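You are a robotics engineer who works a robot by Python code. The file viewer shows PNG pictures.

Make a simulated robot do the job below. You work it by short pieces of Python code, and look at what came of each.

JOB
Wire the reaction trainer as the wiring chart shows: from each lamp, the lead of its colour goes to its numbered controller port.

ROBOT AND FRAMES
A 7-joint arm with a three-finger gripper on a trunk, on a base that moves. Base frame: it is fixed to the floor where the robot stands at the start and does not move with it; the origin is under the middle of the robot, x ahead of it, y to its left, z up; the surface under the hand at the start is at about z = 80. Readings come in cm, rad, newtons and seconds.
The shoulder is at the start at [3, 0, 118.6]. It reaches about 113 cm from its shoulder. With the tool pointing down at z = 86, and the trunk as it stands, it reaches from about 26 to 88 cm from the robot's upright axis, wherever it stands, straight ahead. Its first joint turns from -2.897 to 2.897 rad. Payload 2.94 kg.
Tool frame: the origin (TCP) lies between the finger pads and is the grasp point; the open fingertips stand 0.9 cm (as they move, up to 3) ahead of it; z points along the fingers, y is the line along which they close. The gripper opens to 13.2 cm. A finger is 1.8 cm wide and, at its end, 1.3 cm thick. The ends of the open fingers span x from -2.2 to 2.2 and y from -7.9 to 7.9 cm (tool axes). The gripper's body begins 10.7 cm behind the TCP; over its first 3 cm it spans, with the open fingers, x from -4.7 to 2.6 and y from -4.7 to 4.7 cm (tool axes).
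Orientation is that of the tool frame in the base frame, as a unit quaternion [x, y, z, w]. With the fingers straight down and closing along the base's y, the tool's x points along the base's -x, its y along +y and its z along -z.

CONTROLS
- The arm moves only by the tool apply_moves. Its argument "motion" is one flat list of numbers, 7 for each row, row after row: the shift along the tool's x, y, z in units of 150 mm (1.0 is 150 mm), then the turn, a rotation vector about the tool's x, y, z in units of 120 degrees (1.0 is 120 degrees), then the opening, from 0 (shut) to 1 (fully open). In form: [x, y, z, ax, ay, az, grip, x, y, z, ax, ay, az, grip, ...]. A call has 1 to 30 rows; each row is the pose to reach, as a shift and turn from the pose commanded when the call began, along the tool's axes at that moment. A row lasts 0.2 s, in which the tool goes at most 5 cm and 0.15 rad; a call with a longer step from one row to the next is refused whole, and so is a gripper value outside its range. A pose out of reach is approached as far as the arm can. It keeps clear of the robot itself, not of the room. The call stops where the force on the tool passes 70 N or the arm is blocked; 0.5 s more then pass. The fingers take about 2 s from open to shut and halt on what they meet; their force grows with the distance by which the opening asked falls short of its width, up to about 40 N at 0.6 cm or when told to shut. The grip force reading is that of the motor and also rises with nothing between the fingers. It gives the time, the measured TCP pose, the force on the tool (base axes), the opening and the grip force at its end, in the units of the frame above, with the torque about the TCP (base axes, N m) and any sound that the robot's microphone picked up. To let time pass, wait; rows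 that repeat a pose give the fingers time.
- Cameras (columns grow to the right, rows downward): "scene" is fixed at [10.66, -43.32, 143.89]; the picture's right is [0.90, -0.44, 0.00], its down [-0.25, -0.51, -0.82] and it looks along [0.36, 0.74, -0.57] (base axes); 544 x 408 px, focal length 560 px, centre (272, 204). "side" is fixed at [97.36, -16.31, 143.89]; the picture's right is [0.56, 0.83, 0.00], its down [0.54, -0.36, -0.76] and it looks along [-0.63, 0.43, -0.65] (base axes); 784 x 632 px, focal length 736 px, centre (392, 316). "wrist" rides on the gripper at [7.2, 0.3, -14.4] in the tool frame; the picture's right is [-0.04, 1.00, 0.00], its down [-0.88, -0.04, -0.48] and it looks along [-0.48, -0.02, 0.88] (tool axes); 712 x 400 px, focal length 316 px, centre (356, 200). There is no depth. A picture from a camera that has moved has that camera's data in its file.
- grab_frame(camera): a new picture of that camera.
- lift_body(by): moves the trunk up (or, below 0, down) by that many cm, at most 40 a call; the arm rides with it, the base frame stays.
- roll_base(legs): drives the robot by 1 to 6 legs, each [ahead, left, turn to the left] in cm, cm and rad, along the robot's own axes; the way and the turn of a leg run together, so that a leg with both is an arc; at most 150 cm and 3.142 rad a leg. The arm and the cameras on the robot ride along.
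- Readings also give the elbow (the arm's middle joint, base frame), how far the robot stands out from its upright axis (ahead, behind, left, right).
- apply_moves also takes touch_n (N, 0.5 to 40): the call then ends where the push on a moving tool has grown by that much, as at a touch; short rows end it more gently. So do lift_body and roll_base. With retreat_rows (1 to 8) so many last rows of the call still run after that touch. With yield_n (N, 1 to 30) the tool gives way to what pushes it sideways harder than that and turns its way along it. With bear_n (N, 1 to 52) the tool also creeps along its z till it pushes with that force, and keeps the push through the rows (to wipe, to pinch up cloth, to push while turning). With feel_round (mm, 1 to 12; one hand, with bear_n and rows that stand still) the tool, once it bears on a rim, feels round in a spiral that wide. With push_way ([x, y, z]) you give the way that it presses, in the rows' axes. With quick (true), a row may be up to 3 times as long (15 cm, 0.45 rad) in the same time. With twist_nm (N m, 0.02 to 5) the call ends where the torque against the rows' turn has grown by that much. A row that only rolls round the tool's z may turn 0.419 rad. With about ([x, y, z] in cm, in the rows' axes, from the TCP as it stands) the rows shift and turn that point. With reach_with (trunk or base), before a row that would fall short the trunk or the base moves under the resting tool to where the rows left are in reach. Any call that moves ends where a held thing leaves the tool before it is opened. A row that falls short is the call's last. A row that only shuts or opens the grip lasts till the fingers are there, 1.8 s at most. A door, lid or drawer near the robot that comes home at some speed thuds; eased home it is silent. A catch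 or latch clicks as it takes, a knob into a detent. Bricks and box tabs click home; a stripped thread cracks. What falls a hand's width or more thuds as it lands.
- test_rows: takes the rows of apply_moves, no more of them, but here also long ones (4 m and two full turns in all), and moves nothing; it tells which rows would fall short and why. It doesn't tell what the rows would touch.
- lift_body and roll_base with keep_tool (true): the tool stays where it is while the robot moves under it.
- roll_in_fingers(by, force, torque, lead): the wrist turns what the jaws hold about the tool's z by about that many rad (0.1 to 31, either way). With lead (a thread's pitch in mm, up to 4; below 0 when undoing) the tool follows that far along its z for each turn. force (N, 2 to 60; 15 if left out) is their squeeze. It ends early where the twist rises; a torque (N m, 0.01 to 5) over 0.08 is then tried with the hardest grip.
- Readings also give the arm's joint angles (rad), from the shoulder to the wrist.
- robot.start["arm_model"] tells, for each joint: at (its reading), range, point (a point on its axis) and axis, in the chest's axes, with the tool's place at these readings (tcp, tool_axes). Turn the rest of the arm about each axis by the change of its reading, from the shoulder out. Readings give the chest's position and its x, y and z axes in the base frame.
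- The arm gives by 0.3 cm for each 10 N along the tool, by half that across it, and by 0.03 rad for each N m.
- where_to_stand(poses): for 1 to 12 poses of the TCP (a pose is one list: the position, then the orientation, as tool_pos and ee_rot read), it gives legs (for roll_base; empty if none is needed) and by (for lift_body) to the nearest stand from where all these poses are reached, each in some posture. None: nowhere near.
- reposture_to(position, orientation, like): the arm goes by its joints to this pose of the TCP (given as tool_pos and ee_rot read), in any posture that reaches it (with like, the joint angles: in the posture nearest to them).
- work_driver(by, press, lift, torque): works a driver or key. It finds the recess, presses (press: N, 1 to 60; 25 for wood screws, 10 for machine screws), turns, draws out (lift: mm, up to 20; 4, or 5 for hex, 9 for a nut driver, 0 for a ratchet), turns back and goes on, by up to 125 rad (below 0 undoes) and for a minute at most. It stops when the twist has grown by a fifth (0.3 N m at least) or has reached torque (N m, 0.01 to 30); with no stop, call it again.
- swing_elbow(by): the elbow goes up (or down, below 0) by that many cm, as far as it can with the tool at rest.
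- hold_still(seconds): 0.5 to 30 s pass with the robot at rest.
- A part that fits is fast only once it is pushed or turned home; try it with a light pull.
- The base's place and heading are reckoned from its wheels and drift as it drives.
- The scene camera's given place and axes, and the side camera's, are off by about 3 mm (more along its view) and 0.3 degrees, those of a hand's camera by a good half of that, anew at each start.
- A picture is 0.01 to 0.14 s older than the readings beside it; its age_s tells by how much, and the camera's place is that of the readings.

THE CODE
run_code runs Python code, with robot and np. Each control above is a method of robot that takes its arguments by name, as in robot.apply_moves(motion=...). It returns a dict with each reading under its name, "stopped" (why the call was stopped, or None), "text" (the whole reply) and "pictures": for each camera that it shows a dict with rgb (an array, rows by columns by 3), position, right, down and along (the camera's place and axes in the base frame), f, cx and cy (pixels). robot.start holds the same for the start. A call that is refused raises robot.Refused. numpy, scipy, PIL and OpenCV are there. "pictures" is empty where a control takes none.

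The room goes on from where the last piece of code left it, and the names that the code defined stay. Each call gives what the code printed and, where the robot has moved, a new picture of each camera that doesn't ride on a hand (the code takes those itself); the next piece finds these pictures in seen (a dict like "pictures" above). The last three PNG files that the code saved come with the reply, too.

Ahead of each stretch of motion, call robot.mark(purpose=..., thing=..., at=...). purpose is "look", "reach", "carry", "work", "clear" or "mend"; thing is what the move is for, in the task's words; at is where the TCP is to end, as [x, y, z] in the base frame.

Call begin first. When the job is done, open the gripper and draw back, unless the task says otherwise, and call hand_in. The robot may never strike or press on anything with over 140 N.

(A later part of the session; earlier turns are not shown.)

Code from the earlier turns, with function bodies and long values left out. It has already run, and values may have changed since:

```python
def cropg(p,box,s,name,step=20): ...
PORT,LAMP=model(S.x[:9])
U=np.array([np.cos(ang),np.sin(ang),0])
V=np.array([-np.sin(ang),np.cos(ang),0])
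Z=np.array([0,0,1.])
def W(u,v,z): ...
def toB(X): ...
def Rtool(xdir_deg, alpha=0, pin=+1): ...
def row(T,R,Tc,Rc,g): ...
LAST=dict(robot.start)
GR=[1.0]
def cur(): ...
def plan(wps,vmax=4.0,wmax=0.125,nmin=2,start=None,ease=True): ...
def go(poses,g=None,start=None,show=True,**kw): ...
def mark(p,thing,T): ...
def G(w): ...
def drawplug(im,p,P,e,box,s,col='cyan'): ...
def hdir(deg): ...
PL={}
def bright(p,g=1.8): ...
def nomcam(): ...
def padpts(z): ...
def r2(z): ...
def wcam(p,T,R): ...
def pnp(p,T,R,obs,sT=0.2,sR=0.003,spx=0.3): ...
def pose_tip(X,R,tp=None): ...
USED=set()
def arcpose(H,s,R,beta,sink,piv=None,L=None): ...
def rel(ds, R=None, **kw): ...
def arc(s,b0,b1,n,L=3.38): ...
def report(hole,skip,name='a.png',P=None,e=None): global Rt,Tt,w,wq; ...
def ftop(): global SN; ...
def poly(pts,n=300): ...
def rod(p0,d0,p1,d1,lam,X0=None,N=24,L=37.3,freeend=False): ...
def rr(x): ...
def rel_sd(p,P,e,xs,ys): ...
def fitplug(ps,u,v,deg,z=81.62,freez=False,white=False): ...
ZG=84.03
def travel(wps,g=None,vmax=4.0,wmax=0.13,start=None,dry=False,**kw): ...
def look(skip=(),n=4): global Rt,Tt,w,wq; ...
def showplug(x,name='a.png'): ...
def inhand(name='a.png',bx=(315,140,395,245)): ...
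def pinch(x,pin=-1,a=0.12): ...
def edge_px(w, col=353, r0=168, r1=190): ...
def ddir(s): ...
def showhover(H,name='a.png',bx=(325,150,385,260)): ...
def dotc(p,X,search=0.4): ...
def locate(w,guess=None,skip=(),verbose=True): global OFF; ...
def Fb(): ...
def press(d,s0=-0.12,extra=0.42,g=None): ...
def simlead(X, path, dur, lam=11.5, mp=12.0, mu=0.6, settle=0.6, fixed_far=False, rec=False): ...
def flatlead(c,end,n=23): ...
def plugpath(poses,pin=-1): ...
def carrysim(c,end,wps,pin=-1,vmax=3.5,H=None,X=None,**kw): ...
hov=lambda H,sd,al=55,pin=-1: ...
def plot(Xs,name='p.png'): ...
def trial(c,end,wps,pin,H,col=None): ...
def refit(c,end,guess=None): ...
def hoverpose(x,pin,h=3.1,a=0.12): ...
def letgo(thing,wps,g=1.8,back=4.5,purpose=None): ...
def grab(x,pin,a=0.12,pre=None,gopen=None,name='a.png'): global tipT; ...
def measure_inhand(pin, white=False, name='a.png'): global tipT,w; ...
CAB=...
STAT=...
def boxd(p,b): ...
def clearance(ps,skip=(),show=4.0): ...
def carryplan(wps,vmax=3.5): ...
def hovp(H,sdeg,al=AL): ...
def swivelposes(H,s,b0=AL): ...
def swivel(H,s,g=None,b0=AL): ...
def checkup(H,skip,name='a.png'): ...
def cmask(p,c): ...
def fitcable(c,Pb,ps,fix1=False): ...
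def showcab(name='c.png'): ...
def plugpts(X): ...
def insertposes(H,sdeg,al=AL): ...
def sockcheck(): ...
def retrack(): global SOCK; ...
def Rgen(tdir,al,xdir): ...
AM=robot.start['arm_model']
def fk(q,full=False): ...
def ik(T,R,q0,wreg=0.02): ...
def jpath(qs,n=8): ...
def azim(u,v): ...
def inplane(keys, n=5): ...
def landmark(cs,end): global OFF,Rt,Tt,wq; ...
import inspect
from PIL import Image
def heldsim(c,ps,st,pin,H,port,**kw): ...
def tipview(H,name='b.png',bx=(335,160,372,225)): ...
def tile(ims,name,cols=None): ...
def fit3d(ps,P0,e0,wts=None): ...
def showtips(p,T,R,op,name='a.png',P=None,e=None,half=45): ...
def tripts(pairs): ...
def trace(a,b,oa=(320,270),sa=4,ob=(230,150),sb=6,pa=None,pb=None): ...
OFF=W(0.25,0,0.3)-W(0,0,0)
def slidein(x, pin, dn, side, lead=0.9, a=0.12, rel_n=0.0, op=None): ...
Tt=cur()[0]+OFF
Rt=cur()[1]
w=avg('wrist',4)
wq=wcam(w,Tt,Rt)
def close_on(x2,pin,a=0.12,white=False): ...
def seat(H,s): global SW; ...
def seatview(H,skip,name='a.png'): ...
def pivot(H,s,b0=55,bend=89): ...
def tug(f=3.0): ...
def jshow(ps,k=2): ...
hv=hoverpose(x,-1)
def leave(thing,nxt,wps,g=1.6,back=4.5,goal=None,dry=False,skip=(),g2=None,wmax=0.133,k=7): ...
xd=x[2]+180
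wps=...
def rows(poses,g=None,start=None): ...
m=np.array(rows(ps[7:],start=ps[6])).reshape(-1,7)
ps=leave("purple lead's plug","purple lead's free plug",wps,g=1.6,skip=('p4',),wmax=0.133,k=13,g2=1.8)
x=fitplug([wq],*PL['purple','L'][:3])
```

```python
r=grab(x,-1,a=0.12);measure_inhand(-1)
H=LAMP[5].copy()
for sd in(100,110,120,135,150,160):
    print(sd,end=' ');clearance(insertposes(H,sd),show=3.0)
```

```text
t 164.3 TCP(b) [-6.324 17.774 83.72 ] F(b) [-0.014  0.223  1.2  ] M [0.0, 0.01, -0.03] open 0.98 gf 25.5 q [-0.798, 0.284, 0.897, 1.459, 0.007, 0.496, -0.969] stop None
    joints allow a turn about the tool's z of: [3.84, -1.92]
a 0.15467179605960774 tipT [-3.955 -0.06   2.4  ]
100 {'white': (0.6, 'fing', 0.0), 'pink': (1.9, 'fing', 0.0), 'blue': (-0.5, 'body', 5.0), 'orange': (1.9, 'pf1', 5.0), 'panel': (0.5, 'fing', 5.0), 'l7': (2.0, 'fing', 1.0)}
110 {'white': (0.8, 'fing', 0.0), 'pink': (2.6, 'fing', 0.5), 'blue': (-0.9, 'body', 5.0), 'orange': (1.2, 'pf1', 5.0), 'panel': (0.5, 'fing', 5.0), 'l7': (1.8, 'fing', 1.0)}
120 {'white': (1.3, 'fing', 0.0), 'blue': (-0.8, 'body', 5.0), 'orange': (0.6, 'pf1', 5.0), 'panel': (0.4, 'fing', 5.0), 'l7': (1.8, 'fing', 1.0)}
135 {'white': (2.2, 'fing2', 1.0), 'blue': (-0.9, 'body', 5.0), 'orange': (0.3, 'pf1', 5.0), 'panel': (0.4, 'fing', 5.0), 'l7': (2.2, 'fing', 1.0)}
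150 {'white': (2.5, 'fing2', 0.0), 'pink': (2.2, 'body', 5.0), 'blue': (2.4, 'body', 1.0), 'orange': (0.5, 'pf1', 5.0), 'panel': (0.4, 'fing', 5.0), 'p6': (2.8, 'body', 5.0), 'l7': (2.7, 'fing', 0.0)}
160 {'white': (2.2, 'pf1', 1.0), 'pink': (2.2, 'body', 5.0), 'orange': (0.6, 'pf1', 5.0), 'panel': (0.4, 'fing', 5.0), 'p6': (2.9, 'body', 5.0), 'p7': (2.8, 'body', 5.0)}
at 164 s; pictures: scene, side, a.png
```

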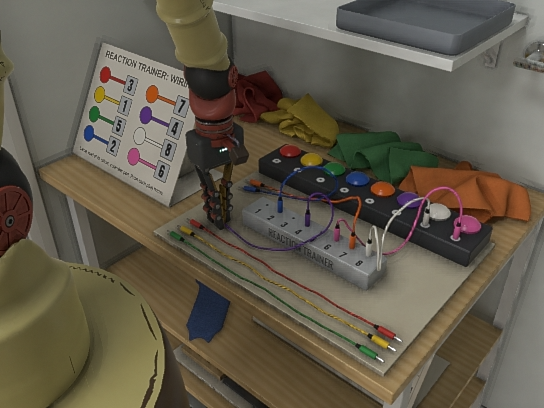

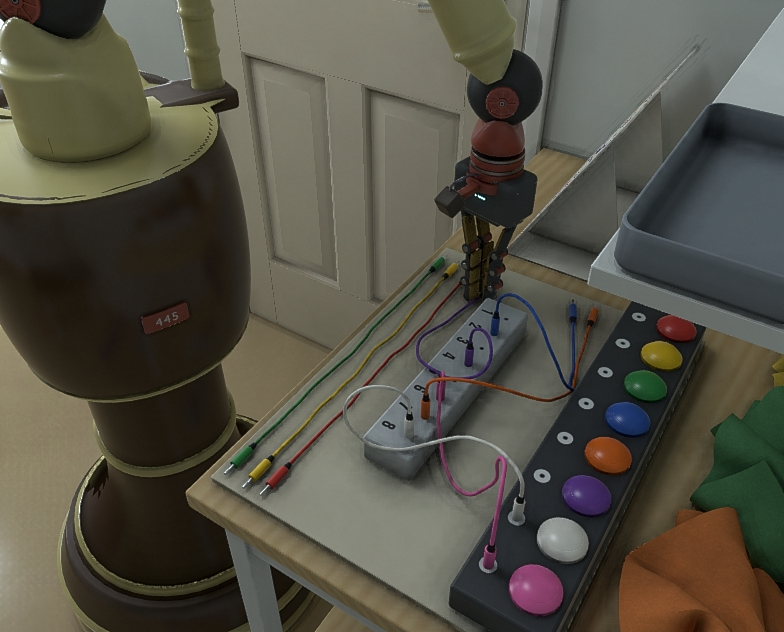

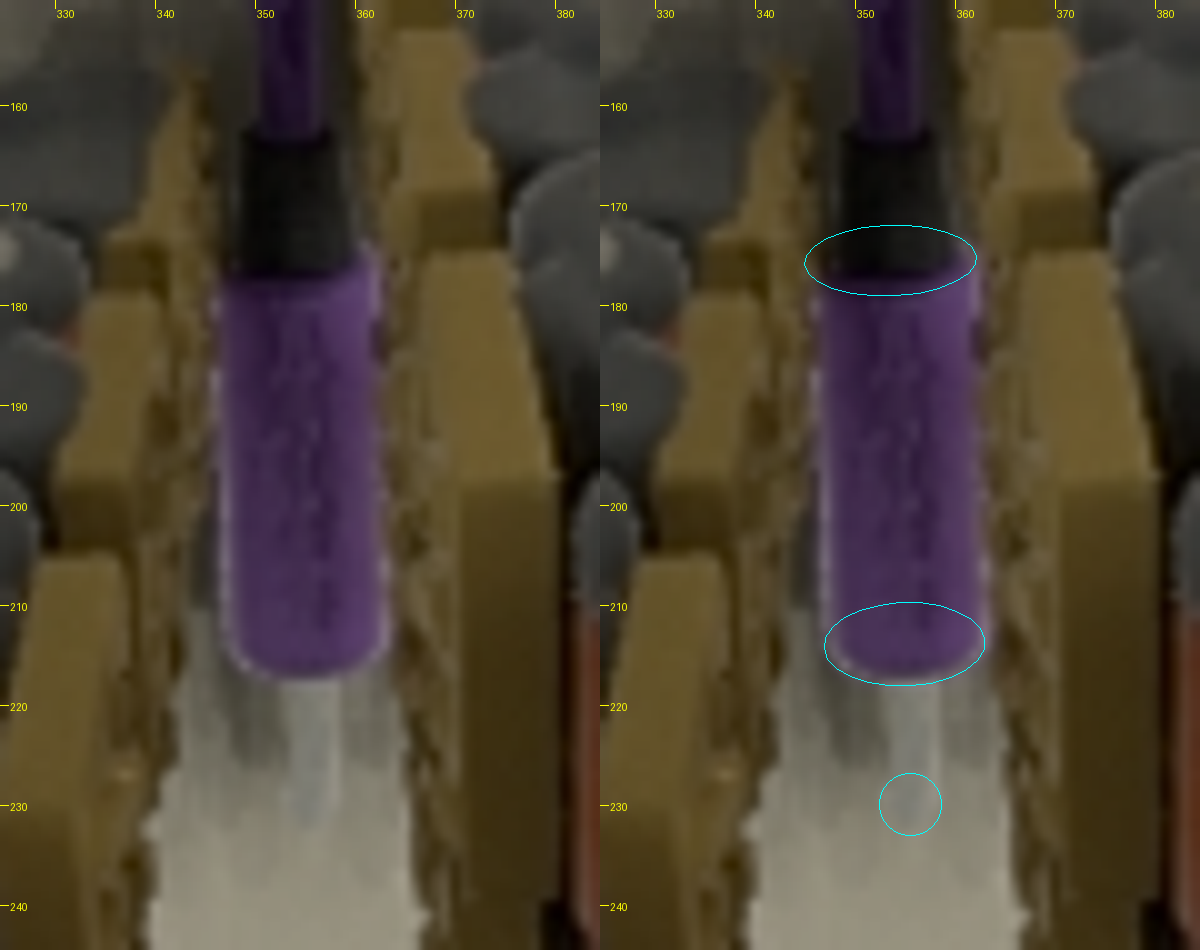

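```python
tipT=np.array([-3.92,-0.05,2.4]);sdeg=115;s_=hdir(sdeg);y_=np.cross(Z,s_)
hp=hovp(H,sdeg);hp=(hp[0]+Z*0.2,hp[1])
wps=[(W(-6.5,12,96),Rtool(88,14,-1)),(W(-2,1.5,104),Rtool(105,32,-1)),(W(6,-4.5,103),Rtool(115,47,-1)),(W(12.4,-7.6,95),Rtool(115,55,-1))]
ps,st_=carryplan(wps+[hp]);clearance(ps,show=5);jshow(ps,4)
t=robot.test_rows(motion=rows(ps+insertposes(H,sdeg)[1:],start=st_))['text'];print(len(ps),t)
if t.startswith('every'):
    mark('carry',"purple lead's plug to the purple lamp",hp[0]);r=go(ps,start=st_)
    look();showhover(H);Image.fromarray(w['rgb']).save('w.png')
    print('tip-hole',[round(float((Tt+Rt@tipT-H)@a),2) for a in(s_,y_,Z)])
```

```text
{'white': (1.0, 'fing', 17.0), 'pink': (2.9, 'fing', 16.5), 'blue': (2.0, 'body', 17.0), 'orange': (3.0, 'pf1', 17.0), 'shelf': (4.6, 'cam', 14.0), 'panel': (1.9, 'thumb2', 0.0), 'l7': (2.0, 'fing', 17.0)}
[-6.2 17.3 85.1] [-0.79  0.27  0.89  1.46  0.01  0.52 -0.98]
[-6.5 12.1 95.9] [-0.81  0.13  0.8   1.53 -0.3   0.81 -0.9 ]
[ -2.6   2.3 103.9] [-0.75  0.05  0.76  1.56 -0.67  0.95 -1.01]
[  7.9  -5.4 101.9] [-0.68  0.22  0.84  1.39 -1.15  0.95 -0.89]
[13.6 -8.7 91.5] [-0.63  0.51  0.87  1.16 -1.34  0.96 -0.73]
[13.8 -9.1 90.4] [-0.62  0.53  0.88  1.14 -1.35  0.96 -0.72]
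18 every row is in reach
t 168.6 TCP(b) [13.563 -8.665 90.27 ] F(b) [-0.155 -0.369  0.6  ] M [0.03, 0.0, -0.04] open 0.98 gf 25.6 q [-0.632, 0.52, 0.876, 1.161, -1.36, 0.963, -0.705] stop None
    joints allow a turn about the tool's z of: [4.014, -2.443]
loc ['l5', 'l6'] dx [-0.163  0.312 -0.091  0.     0.     0.002] res 0.23 TCP [13.669 -8.744 90.447] off(b) [ 0.106 -0.079  0.177]
tip-hole [-0.08, -0.04, 1.16]
at 169 s; pictures: scene, side, a.png, w.png
```

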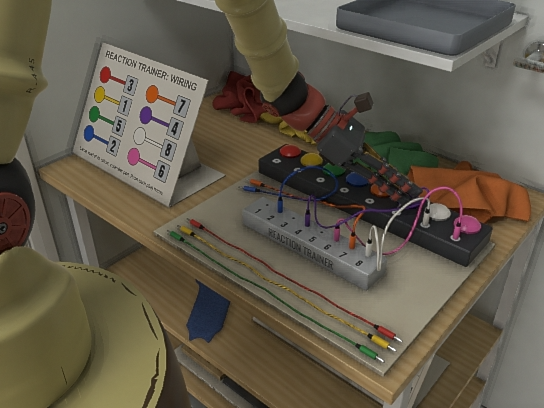

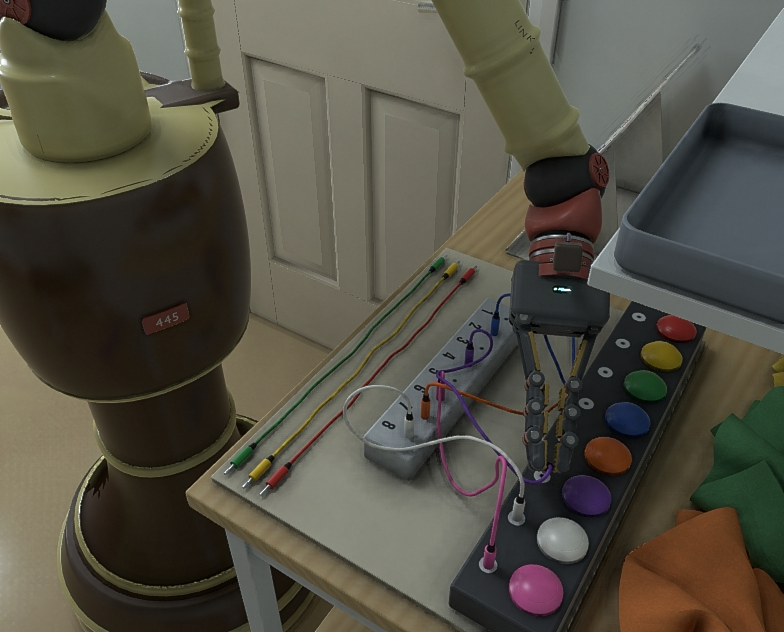

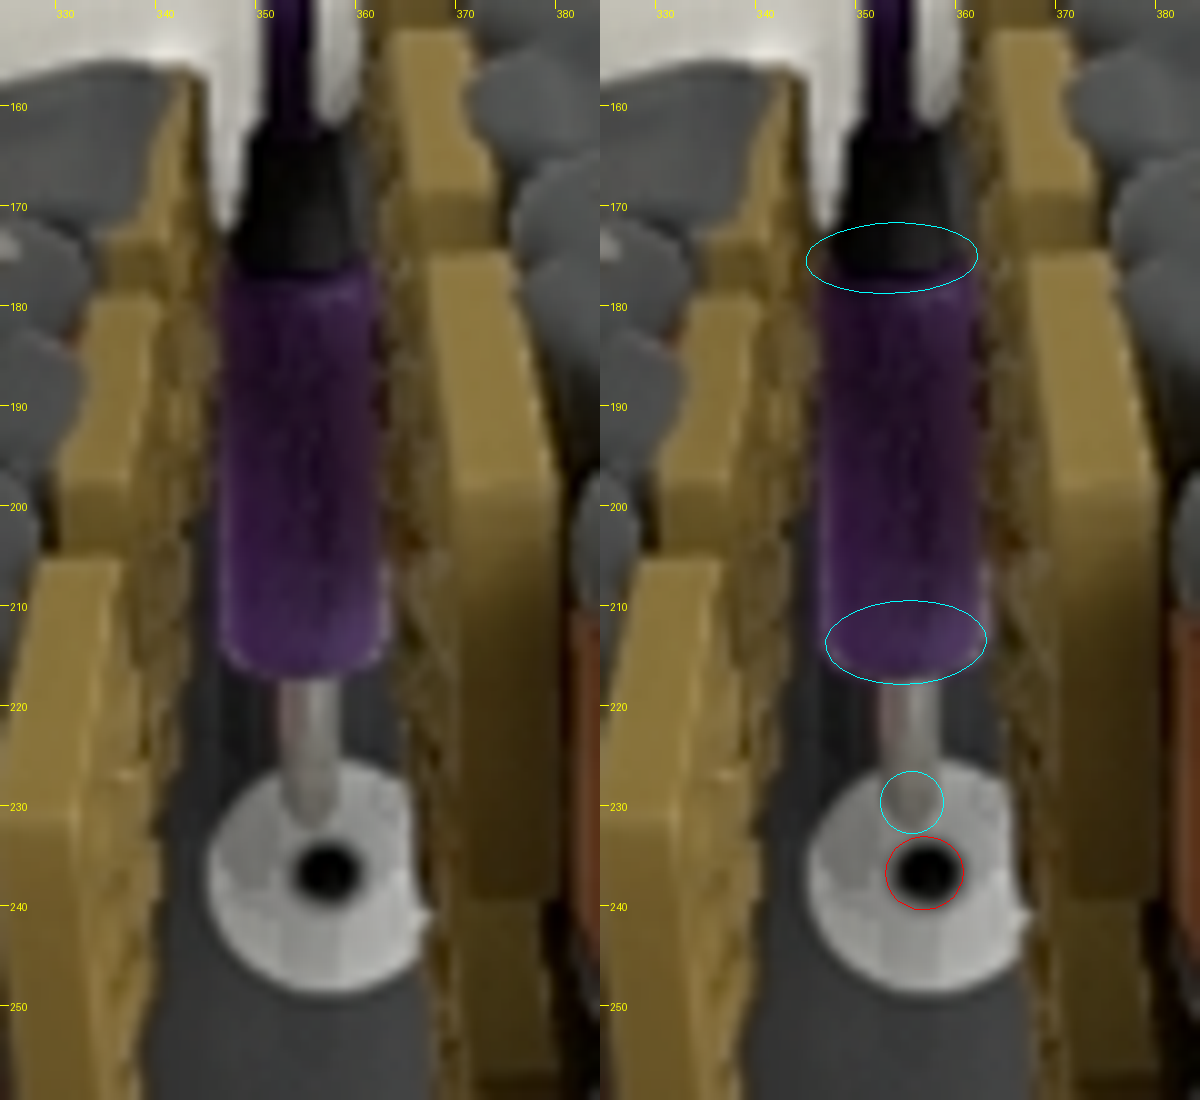

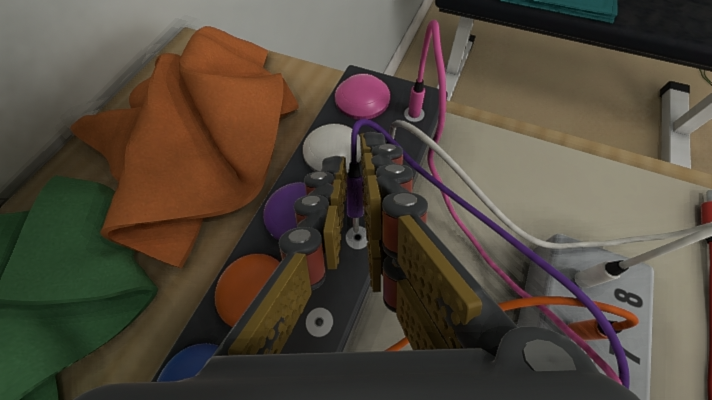

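```python
mark('work',"purple lead's plug into the purple lamp",insertposes(H,sdeg)[-1][0])
r=seat(H,s_);seatview(H,['l6'])
```

```text
t 169.8 TCP(b) [13.494 -8.647 89.17 ] F(b) [-0.409 -1.998  4.9  ] M [-0.11, 0.0, 0.0] open 0.98 gf 25.1 q [-0.634, 0.543, 0.881, 1.148, -1.37, 0.963, -0.686] stop None
    joints allow a turn about the tool's z of: [4.014, -2.443]
loc ['l5'] dx [-0.071  0.002 -0.014 -0.     0.     0.   ] res 0.01 TCP [13.535 -8.696 89.334] off(b) [ 0.041 -0.049  0.164]
tip-hole [0.02, 0.06, 0.04]
at 170 s; pictures: scene, side, a.png
```

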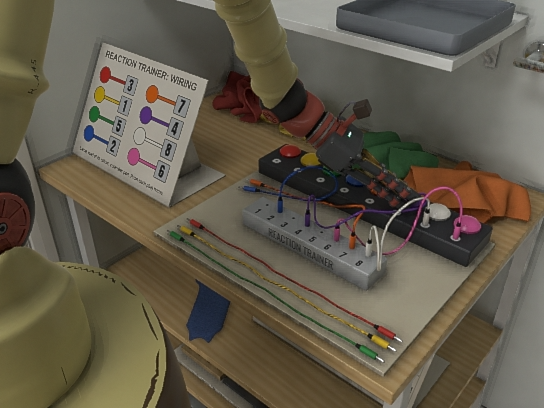

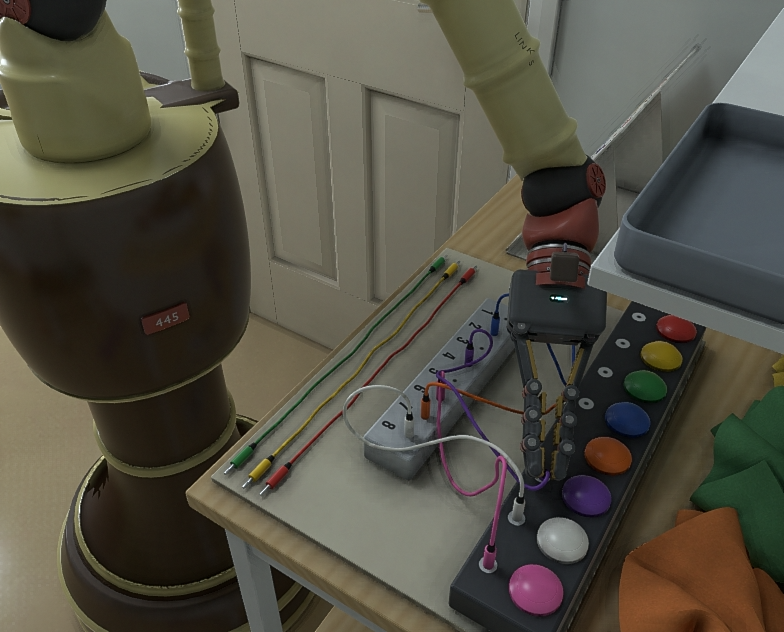

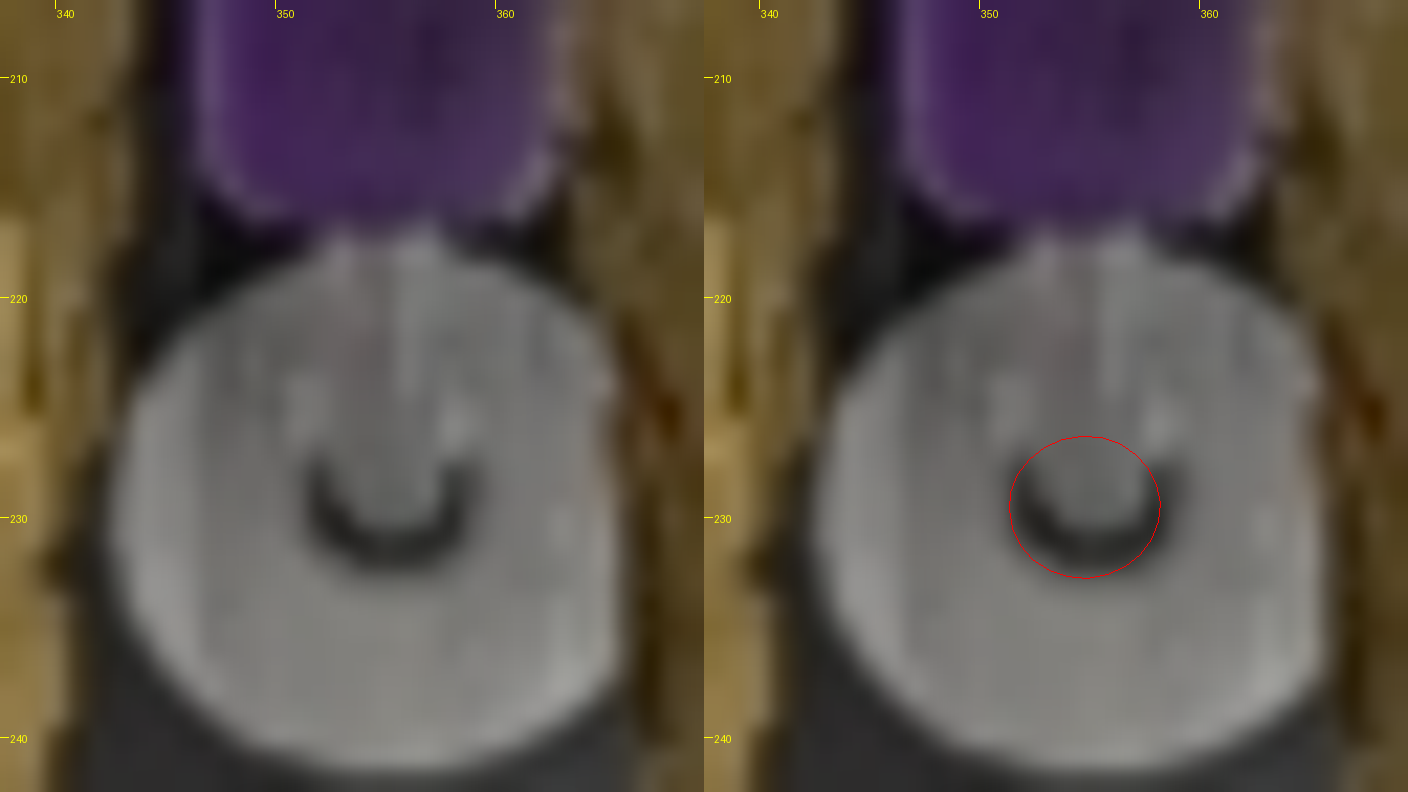

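```python
r=pivot(H+Z*0.1+y_*0.03,s_);d=checkup(H,['l6'])
```

```text
t 171.7 TCP(b) [12.786 -6.981 89.13 ] F(b) [-0.298 -3.022  3.9  ] M [-0.2, -0.02, -0.02] open 0.98 gf 24.3 q [-0.663, 0.543, 0.883, 1.154, -1.353, 0.984, -0.677] stop None
    joints allow a turn about the tool's z of: [4.014, -2.443]
no sockets
pivot-hole s,y,z -0.14 0.04 2.82 home z 2.04
at 172 s; pictures: scene, side, a.png
```

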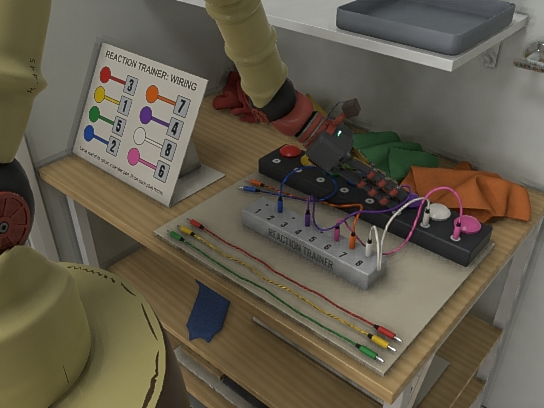

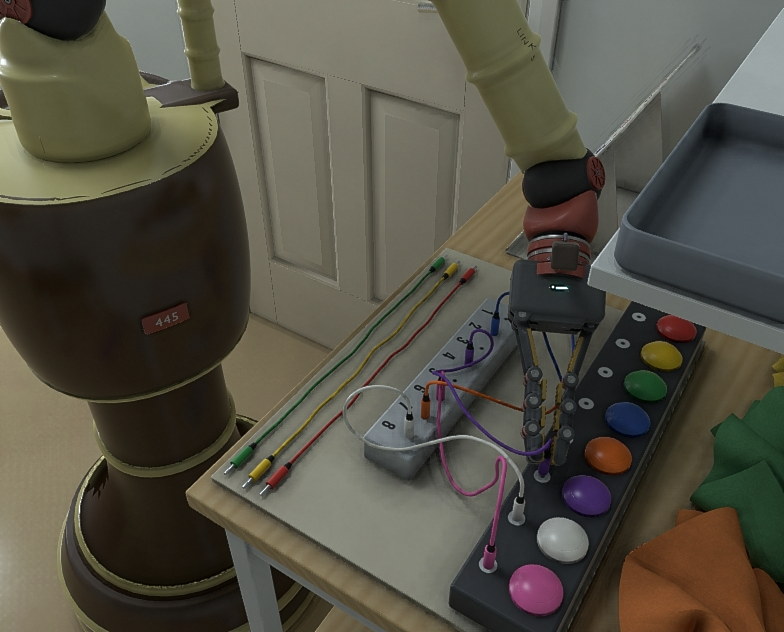

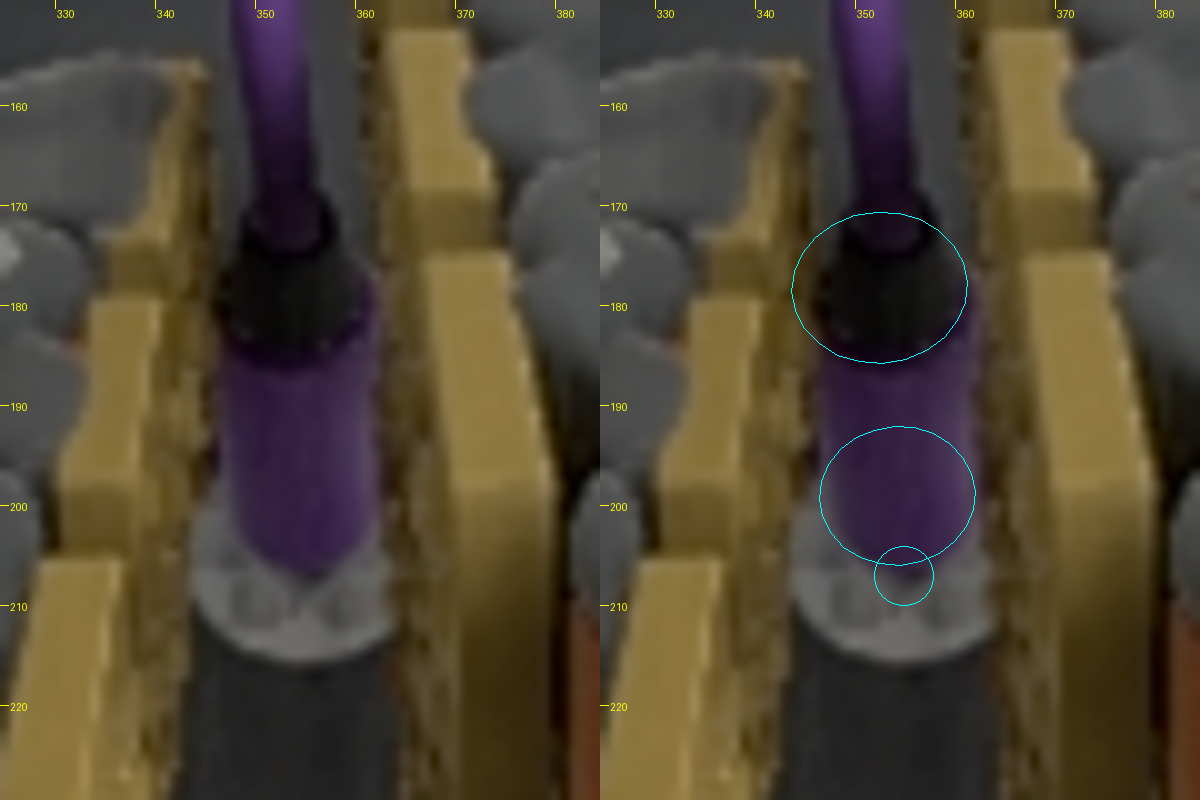

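```python
ok=press(d,s0=-0.12,extra=0.38)
if ok: tug(3.5)
ftop();retrack();refit('orange','L');refit('blue','L')
tile([cropg(bright(SN['side'],1.3),(320,270,620,560),4,None,20)],'a.png')
tile([cropg(bright(SN['scene'],1.3),(230,150,480,310),6,None,20)],'b.png')
```

```text
lat -0.011586312556883055 -0.025326579818424396 dz 0.9823377548305294
t 173.7 TCP(b) [12.906 -6.955 88.33 ] F(b) [-1.281 -0.979  8.5  ] M [-0.14, 0.0, -0.04] open 1.02 gf 24.4 q [-0.665, 0.559, 0.883, 1.143, -1.356, 0.981, -0.668] stop None
    mean force: [-0.46, -2.44, 8.86]
    joints allow a turn about the tool's z of: [4.014, -2.443]
    heard: snap
t 175.0 TCP(b) [12.869 -7.016 88.31 ] F(b) [ 1.247  0.125 -3.3  ] M [0.08, -0.01, 0.06] open 1.02 gf 25.1 q [-0.661, 0.545, 0.887, 1.154, -1.356, 0.972, -0.667] stop None
    mean force: [1.77, 0.98, -2.63]
    joints allow a turn about the tool's z of: [4.014, -2.443]
pull -2.63
p 2 shift [-0.1  -0.01] turn deg -0.59 res 0.013
l 4 shift [-0.01  0.  ] turn deg -0.02 res 0.004
orange L [  8.32   21.161 111.512  81.62 ]
blue L [  5.206  19.854 129.148  81.62 ]
at 175 s; pictures: scene, side, a.png, b.png
```

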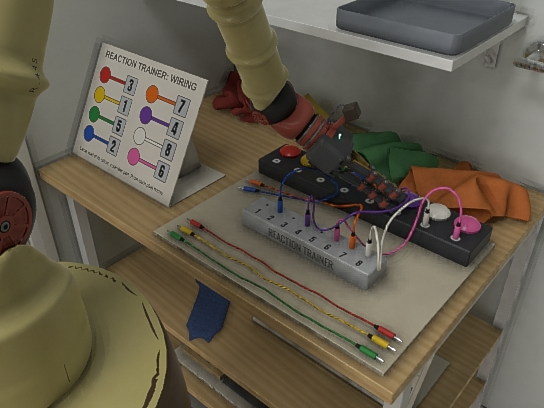

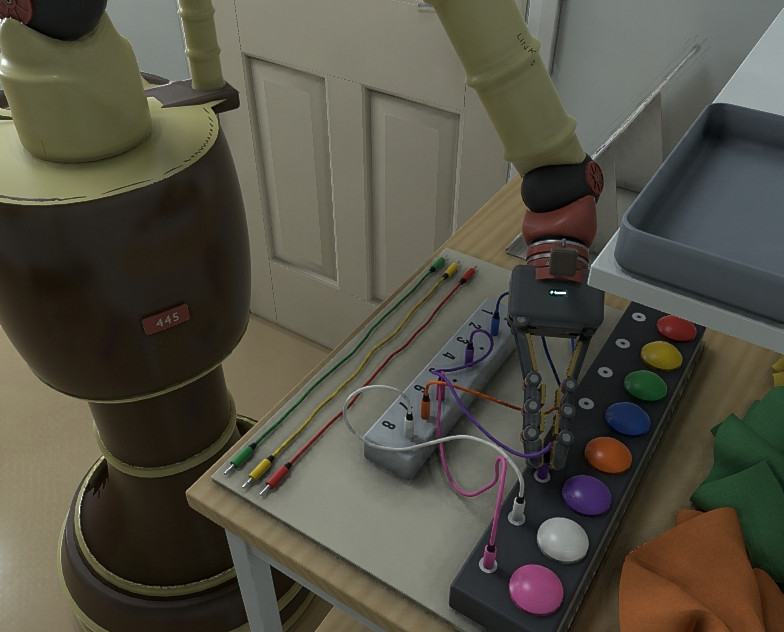

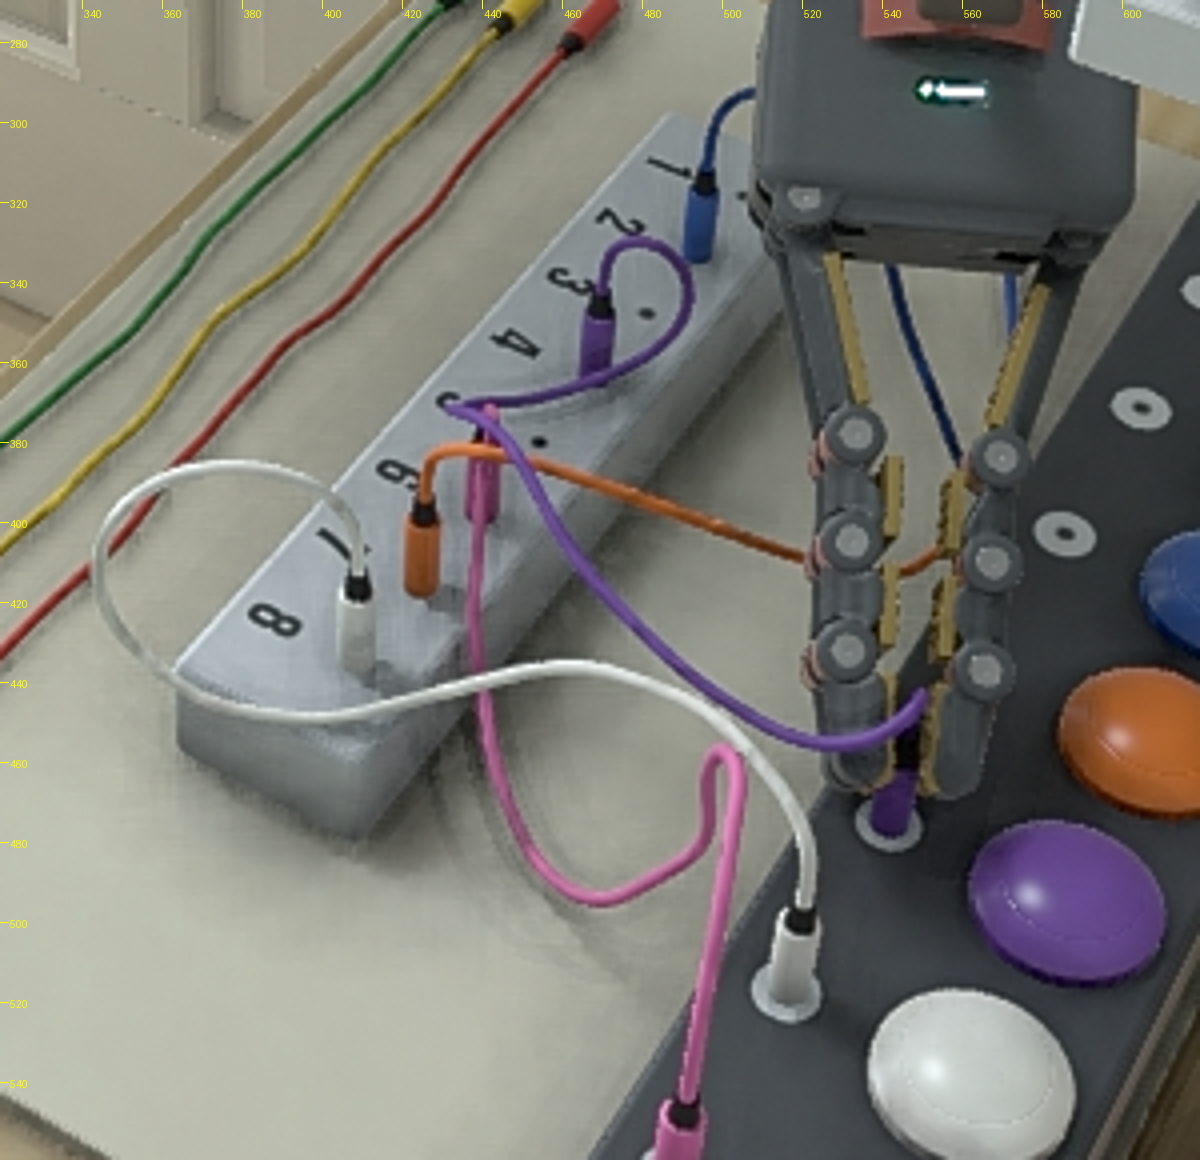

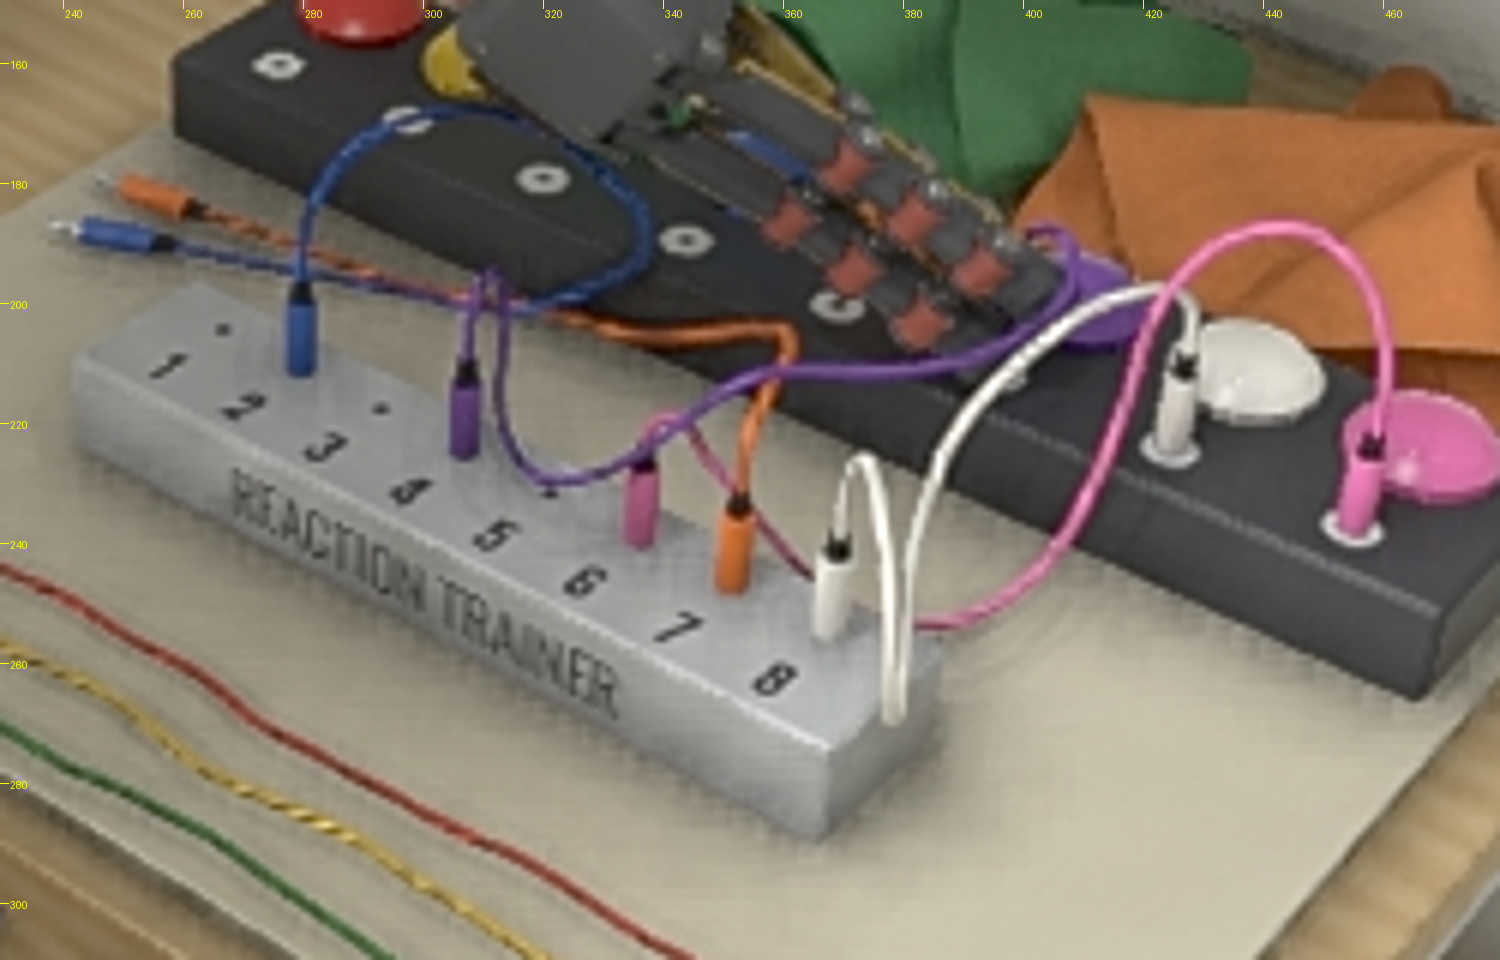

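```python
USED.add('l6');STAT['l6']=plugpts(LAMP[5])
CAB['purple']=trace([(602,295),(610,255),(640,240),(678,260),(688,305),(660,355),(590,385),(510,402),(450,407),(485,420),(530,480),(570,550),(640,630),(720,700),(800,740),(870,738),(915,705),(920,690)],
 [(468,360),(475,300),(490,270),(502,310),(499,400),(512,455),(550,482),(620,465),(680,425),(740,382),(800,371),(900,372),(990,350),(1055,305),(1074,260),(1050,230),(1030,235)])
print([tuple(a.round(1).tolist()) for a in CAB['purple'][:24]])
PL['orange','L']=fitplug([SN['scene']],8.087,19.933,101.1);PL['blue','L']=fitplug([SN['scene']],5.9,19.324,113.4);print(PL['orange','L'],PL['blue','L'])
print(toB(PORT[4]))
```

```text
len 34.2 err 0.09
[(-0.1, 1.6, 88.1), (0.0, 1.6, 89.0), (0.4, 1.7, 89.7), (1.2, 2.0, 89.9), (1.9, 2.1, 89.4), (2.1, 2.1, 88.6), (2.1, 2.0, 87.7), (1.9, 1.8, 86.8), (1.5, 1.5, 86.1), (0.9, 1.0, 85.7), (0.3, 0.4, 85.5), (-0.2, -0.3, 85.5), (-0.6, -1.0, 85.7), (-1.0, -1.8, 86.0), (-1.3, -2.5, 86.4), (-1.5, -3.3, 86.8), (-1.5, -4.0, 87.3), (-1.3, -4.6, 87.9), (-1.0, -5.2, 88.5), (-0.6, -5.7, 89.1), (0.0, -6.1, 89.6), (0.7, -6.4, 90.0), (1.4, -6.9, 90.4), (2.1, -7.4, 90.5)]
[ 8.152 19.913 98.795 81.62 ] [  5.804  19.298 114.433  81.62 ]
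[-0.12  -1.601 84.708]
at 175 s; pictures: none, as the robot has not moved
```

```python
x=np.array([8.11,19.93,100.2,81.62]);hv=hoverpose(x,-1);hv=(hv[0]+hdir(x[2])*1.5,hv[1])
wps=[(W(10.3,2.5,96.5),Rtool(112,42,-1)),(W(8.6,13,96),Rtool(104,14,-1)),(hv[0]+Z*2.2-hdir(100)*1.2,Rtool(100.2,2,-1)),hv]
ps=leave("purple lead's plug","orange lead's free plug",wps,g=1.55,goal=hoverpose(x,-1,0)[0],skip=('l6',),dry=True);jshow(ps[3:],4)
```

```text
{'blue': (1.4, 'fing', 1.0), 'orange': (2.6, 'fing', 9.0), 'shelf': (2.3, 'body', 5.0), 'chart': (3.8, 'body', 9.0), 'panel': (2.0, 'thumb', 8.5)}
16 every row is in reach
[12.4 -6.2 89.1] [-0.68  0.54  0.88  1.16 -1.34  0.98 -0.67]
[10.1  3.7 96.5] [-0.76  0.41  0.74  1.23 -0.87  0.96 -0.98]
[ 8.5 14.3 95.6] [-0.75  0.45  0.64  1.19 -0.27  0.9  -1.29]
[ 7.9 21.3 87.1] [-0.77  0.59  0.66  1.12 -0.    0.77 -1.38]
at 175 s; pictures: scene, side
```

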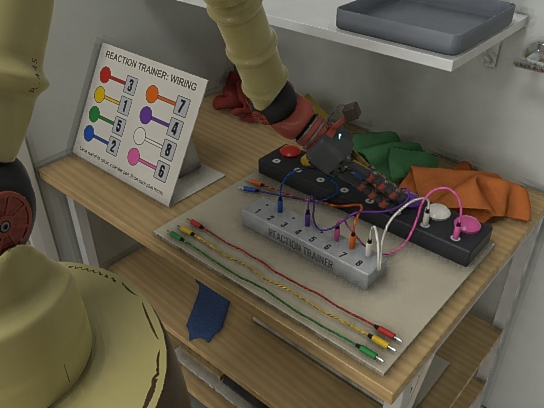

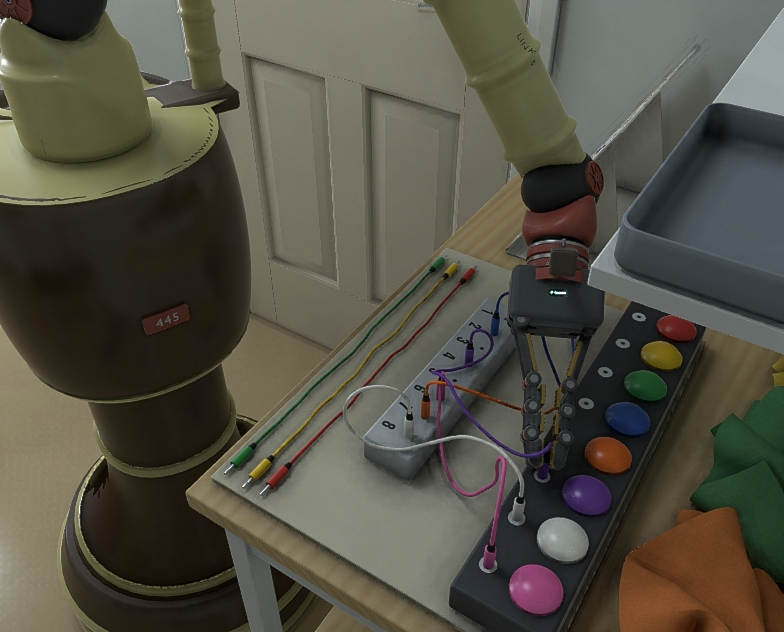

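```python
wps=[(W(10.0,2.5,96.5),Rtool(114,42,-1)),(W(8.2,13,96),Rtool(106,15,-1)),(hv[0]+Z*2.2-hdir(100)*1.2,Rtool(100.2,2,-1)),hv]
ps=leave("purple lead's plug","orange lead's free plug",wps,g=1.55,goal=hoverpose(x,-1,0)[0],skip=('l6',))
look();ftop();retrack()
x=fitplug([wq],*x[:3]);print(x);showplug(x);Image.fromarray(w['rgb']).save('w.png')
print(fitplug([SN['side']],5.9,19.324,113.4),fitplug([SN['side']],*x[:3]))
```

```text
{'blue': (1.3, 'fing', 1.5), 'orange': (2.6, 'fing', 9.0), 'shelf': (2.4, 'arm', 8.0), 'chart': (3.8, 'body', 9.0), 'panel': (2.0, 'thumb', 8.5)}
16 every row is in reach
t 181.1 TCP(b) [ 8.114 21.408 87.09 ] F(b) [-0.039 -0.092 -0.1  ] M [0.03, 0.0, 0.0] open 1.55 gf 0.1 q [-0.766, 0.585, 0.653, 1.133, 0.002, 0.766, -1.384] stop None
    joints allow a turn about the tool's z of: [4.363, -1.571]
loc ['l1', 'l2'] dx [-0.056 -0.137  0.048 -0.    -0.     0.001] res 0.16 TCP [ 8.05  21.255 87.301] off(b) [-0.064 -0.153  0.211]
p 3 shift [-0.1  -0.02] turn deg -0.43 res 0.022
l 5 shift [-0.  0.] turn deg -0.01 res 0.004
[ 8.095 19.963 99.371 81.62 ]
[  5.873  19.337 114.133  81.62 ] [  8.128  19.927 100.024  81.62 ]
at 181 s; pictures: scene, side, a.png, w.png
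```

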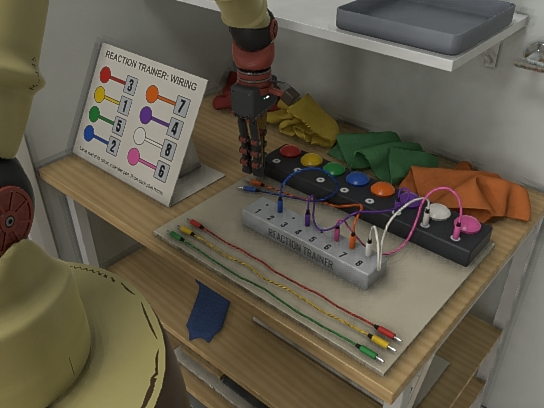

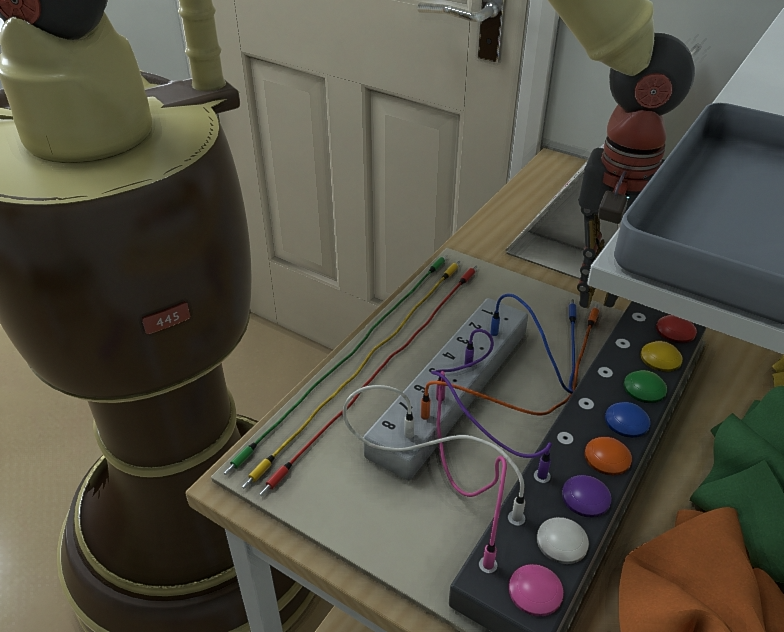

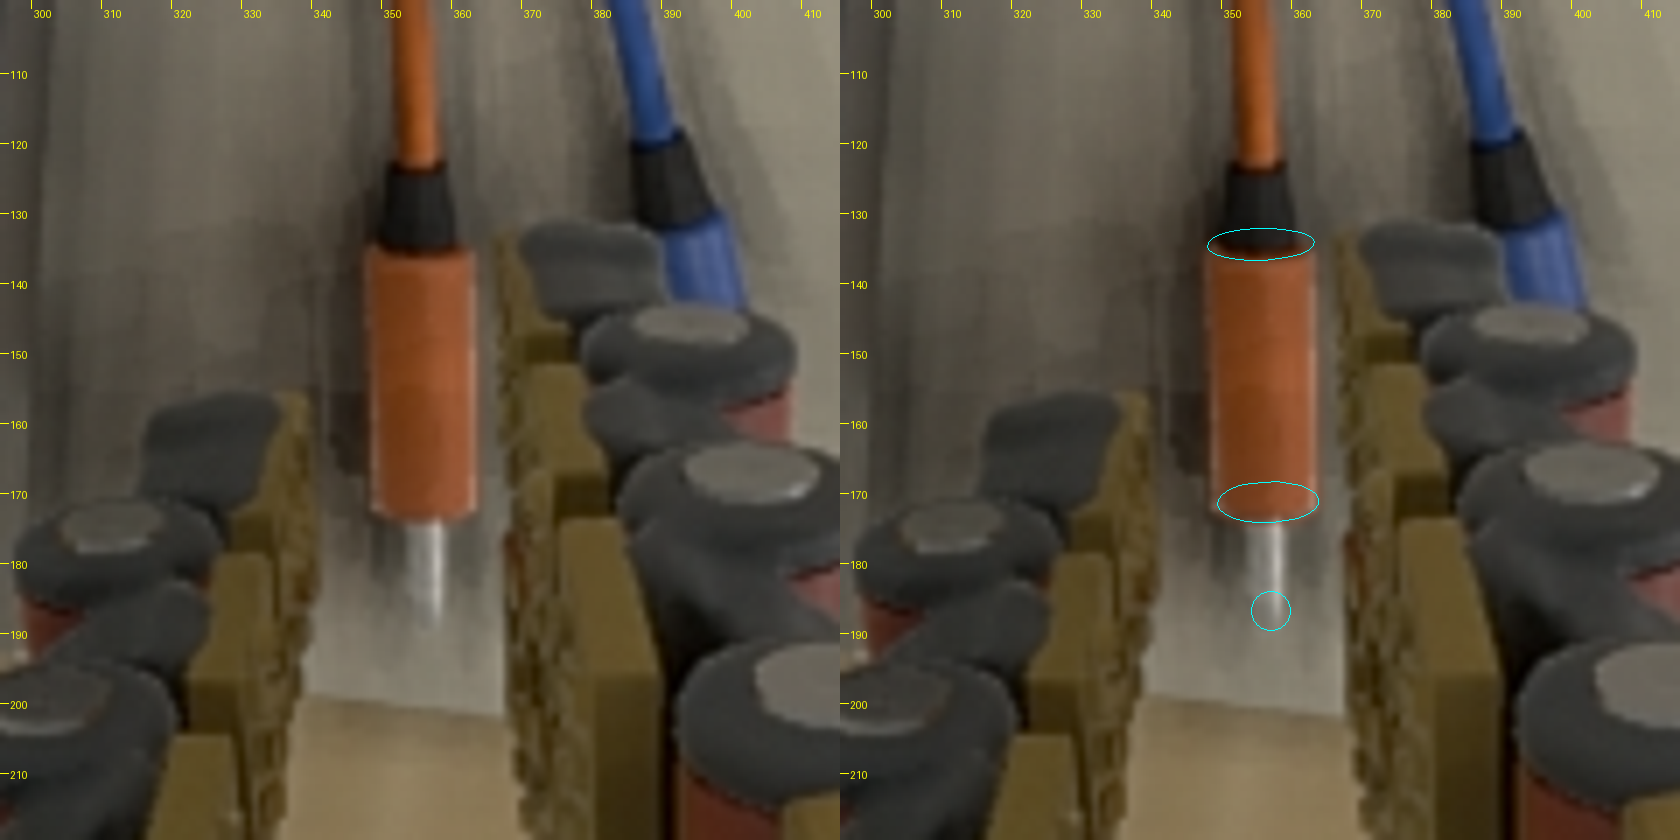

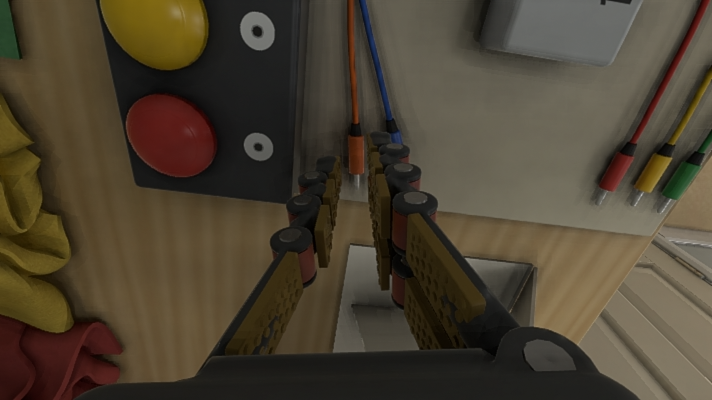

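```python
x[2]=99.8;R=Rtool(x[2],0,-1);e=hdir(x[2]);n=R[:,1];P=W(x[0],x[1],ZG);op=LAST['opening'];h=Tt[2]-ZG
pose=lambda al,inner,z:(P+e*al+n*(inner-op/2)+Z*z,R)
ps=[pose(2.3,0.64,h*0.72),pose(2.75,0.64,h*0.42),pose(2.8,0.64,0.55),pose(2.6,0.64,0.16),pose(1.8,0.64,0.1),pose(0.9,0.63,0.1),pose(0.2,0.62,0.1),pose(-0.15,0.62,0.08)]
clearance(ps,skip=('blue','orange'))
mark('reach',"orange lead's free plug",ps[-1][0])
r=go(ps,start=(Tt,Rt),touch_n=8)
look();x2=fitplug([wq],*x[:3]);print(x2,(W(x2[0],x2[1],81.62)-Tt)@Rt);showplug(x2)
```

```text
{'shelf': (2.2, 'arm', 7.0), 'chart': (2.5, 'body', 1.0), 'panel': (1.0, 'thumb2', 7.0)}
t 184.3 TCP(b) [ 8.196 19.93  83.79 ] F(b) [ 0.412 -0.825  0.2  ] M [0.03, 0.0, 0.04] open 1.55 gf 0.1 q [-0.745, 0.627, 0.668, 1.122, 0.002, 0.721, -1.396] stop None
    joints allow a turn about the tool's z of: [4.363, -1.571]
loc ['p1', 'l1', 'l2'] dx [ 0.045  0.023  0.061  0.001 -0.     0.003] res 0.08 TCP [ 8.182 19.78  84.063] off(b) [-0.013 -0.149  0.273]
[ 8.121 19.966 99.901 81.62 ] [-0.195  0.026  2.442]
at 185 s; pictures: scene, side, a.png
```

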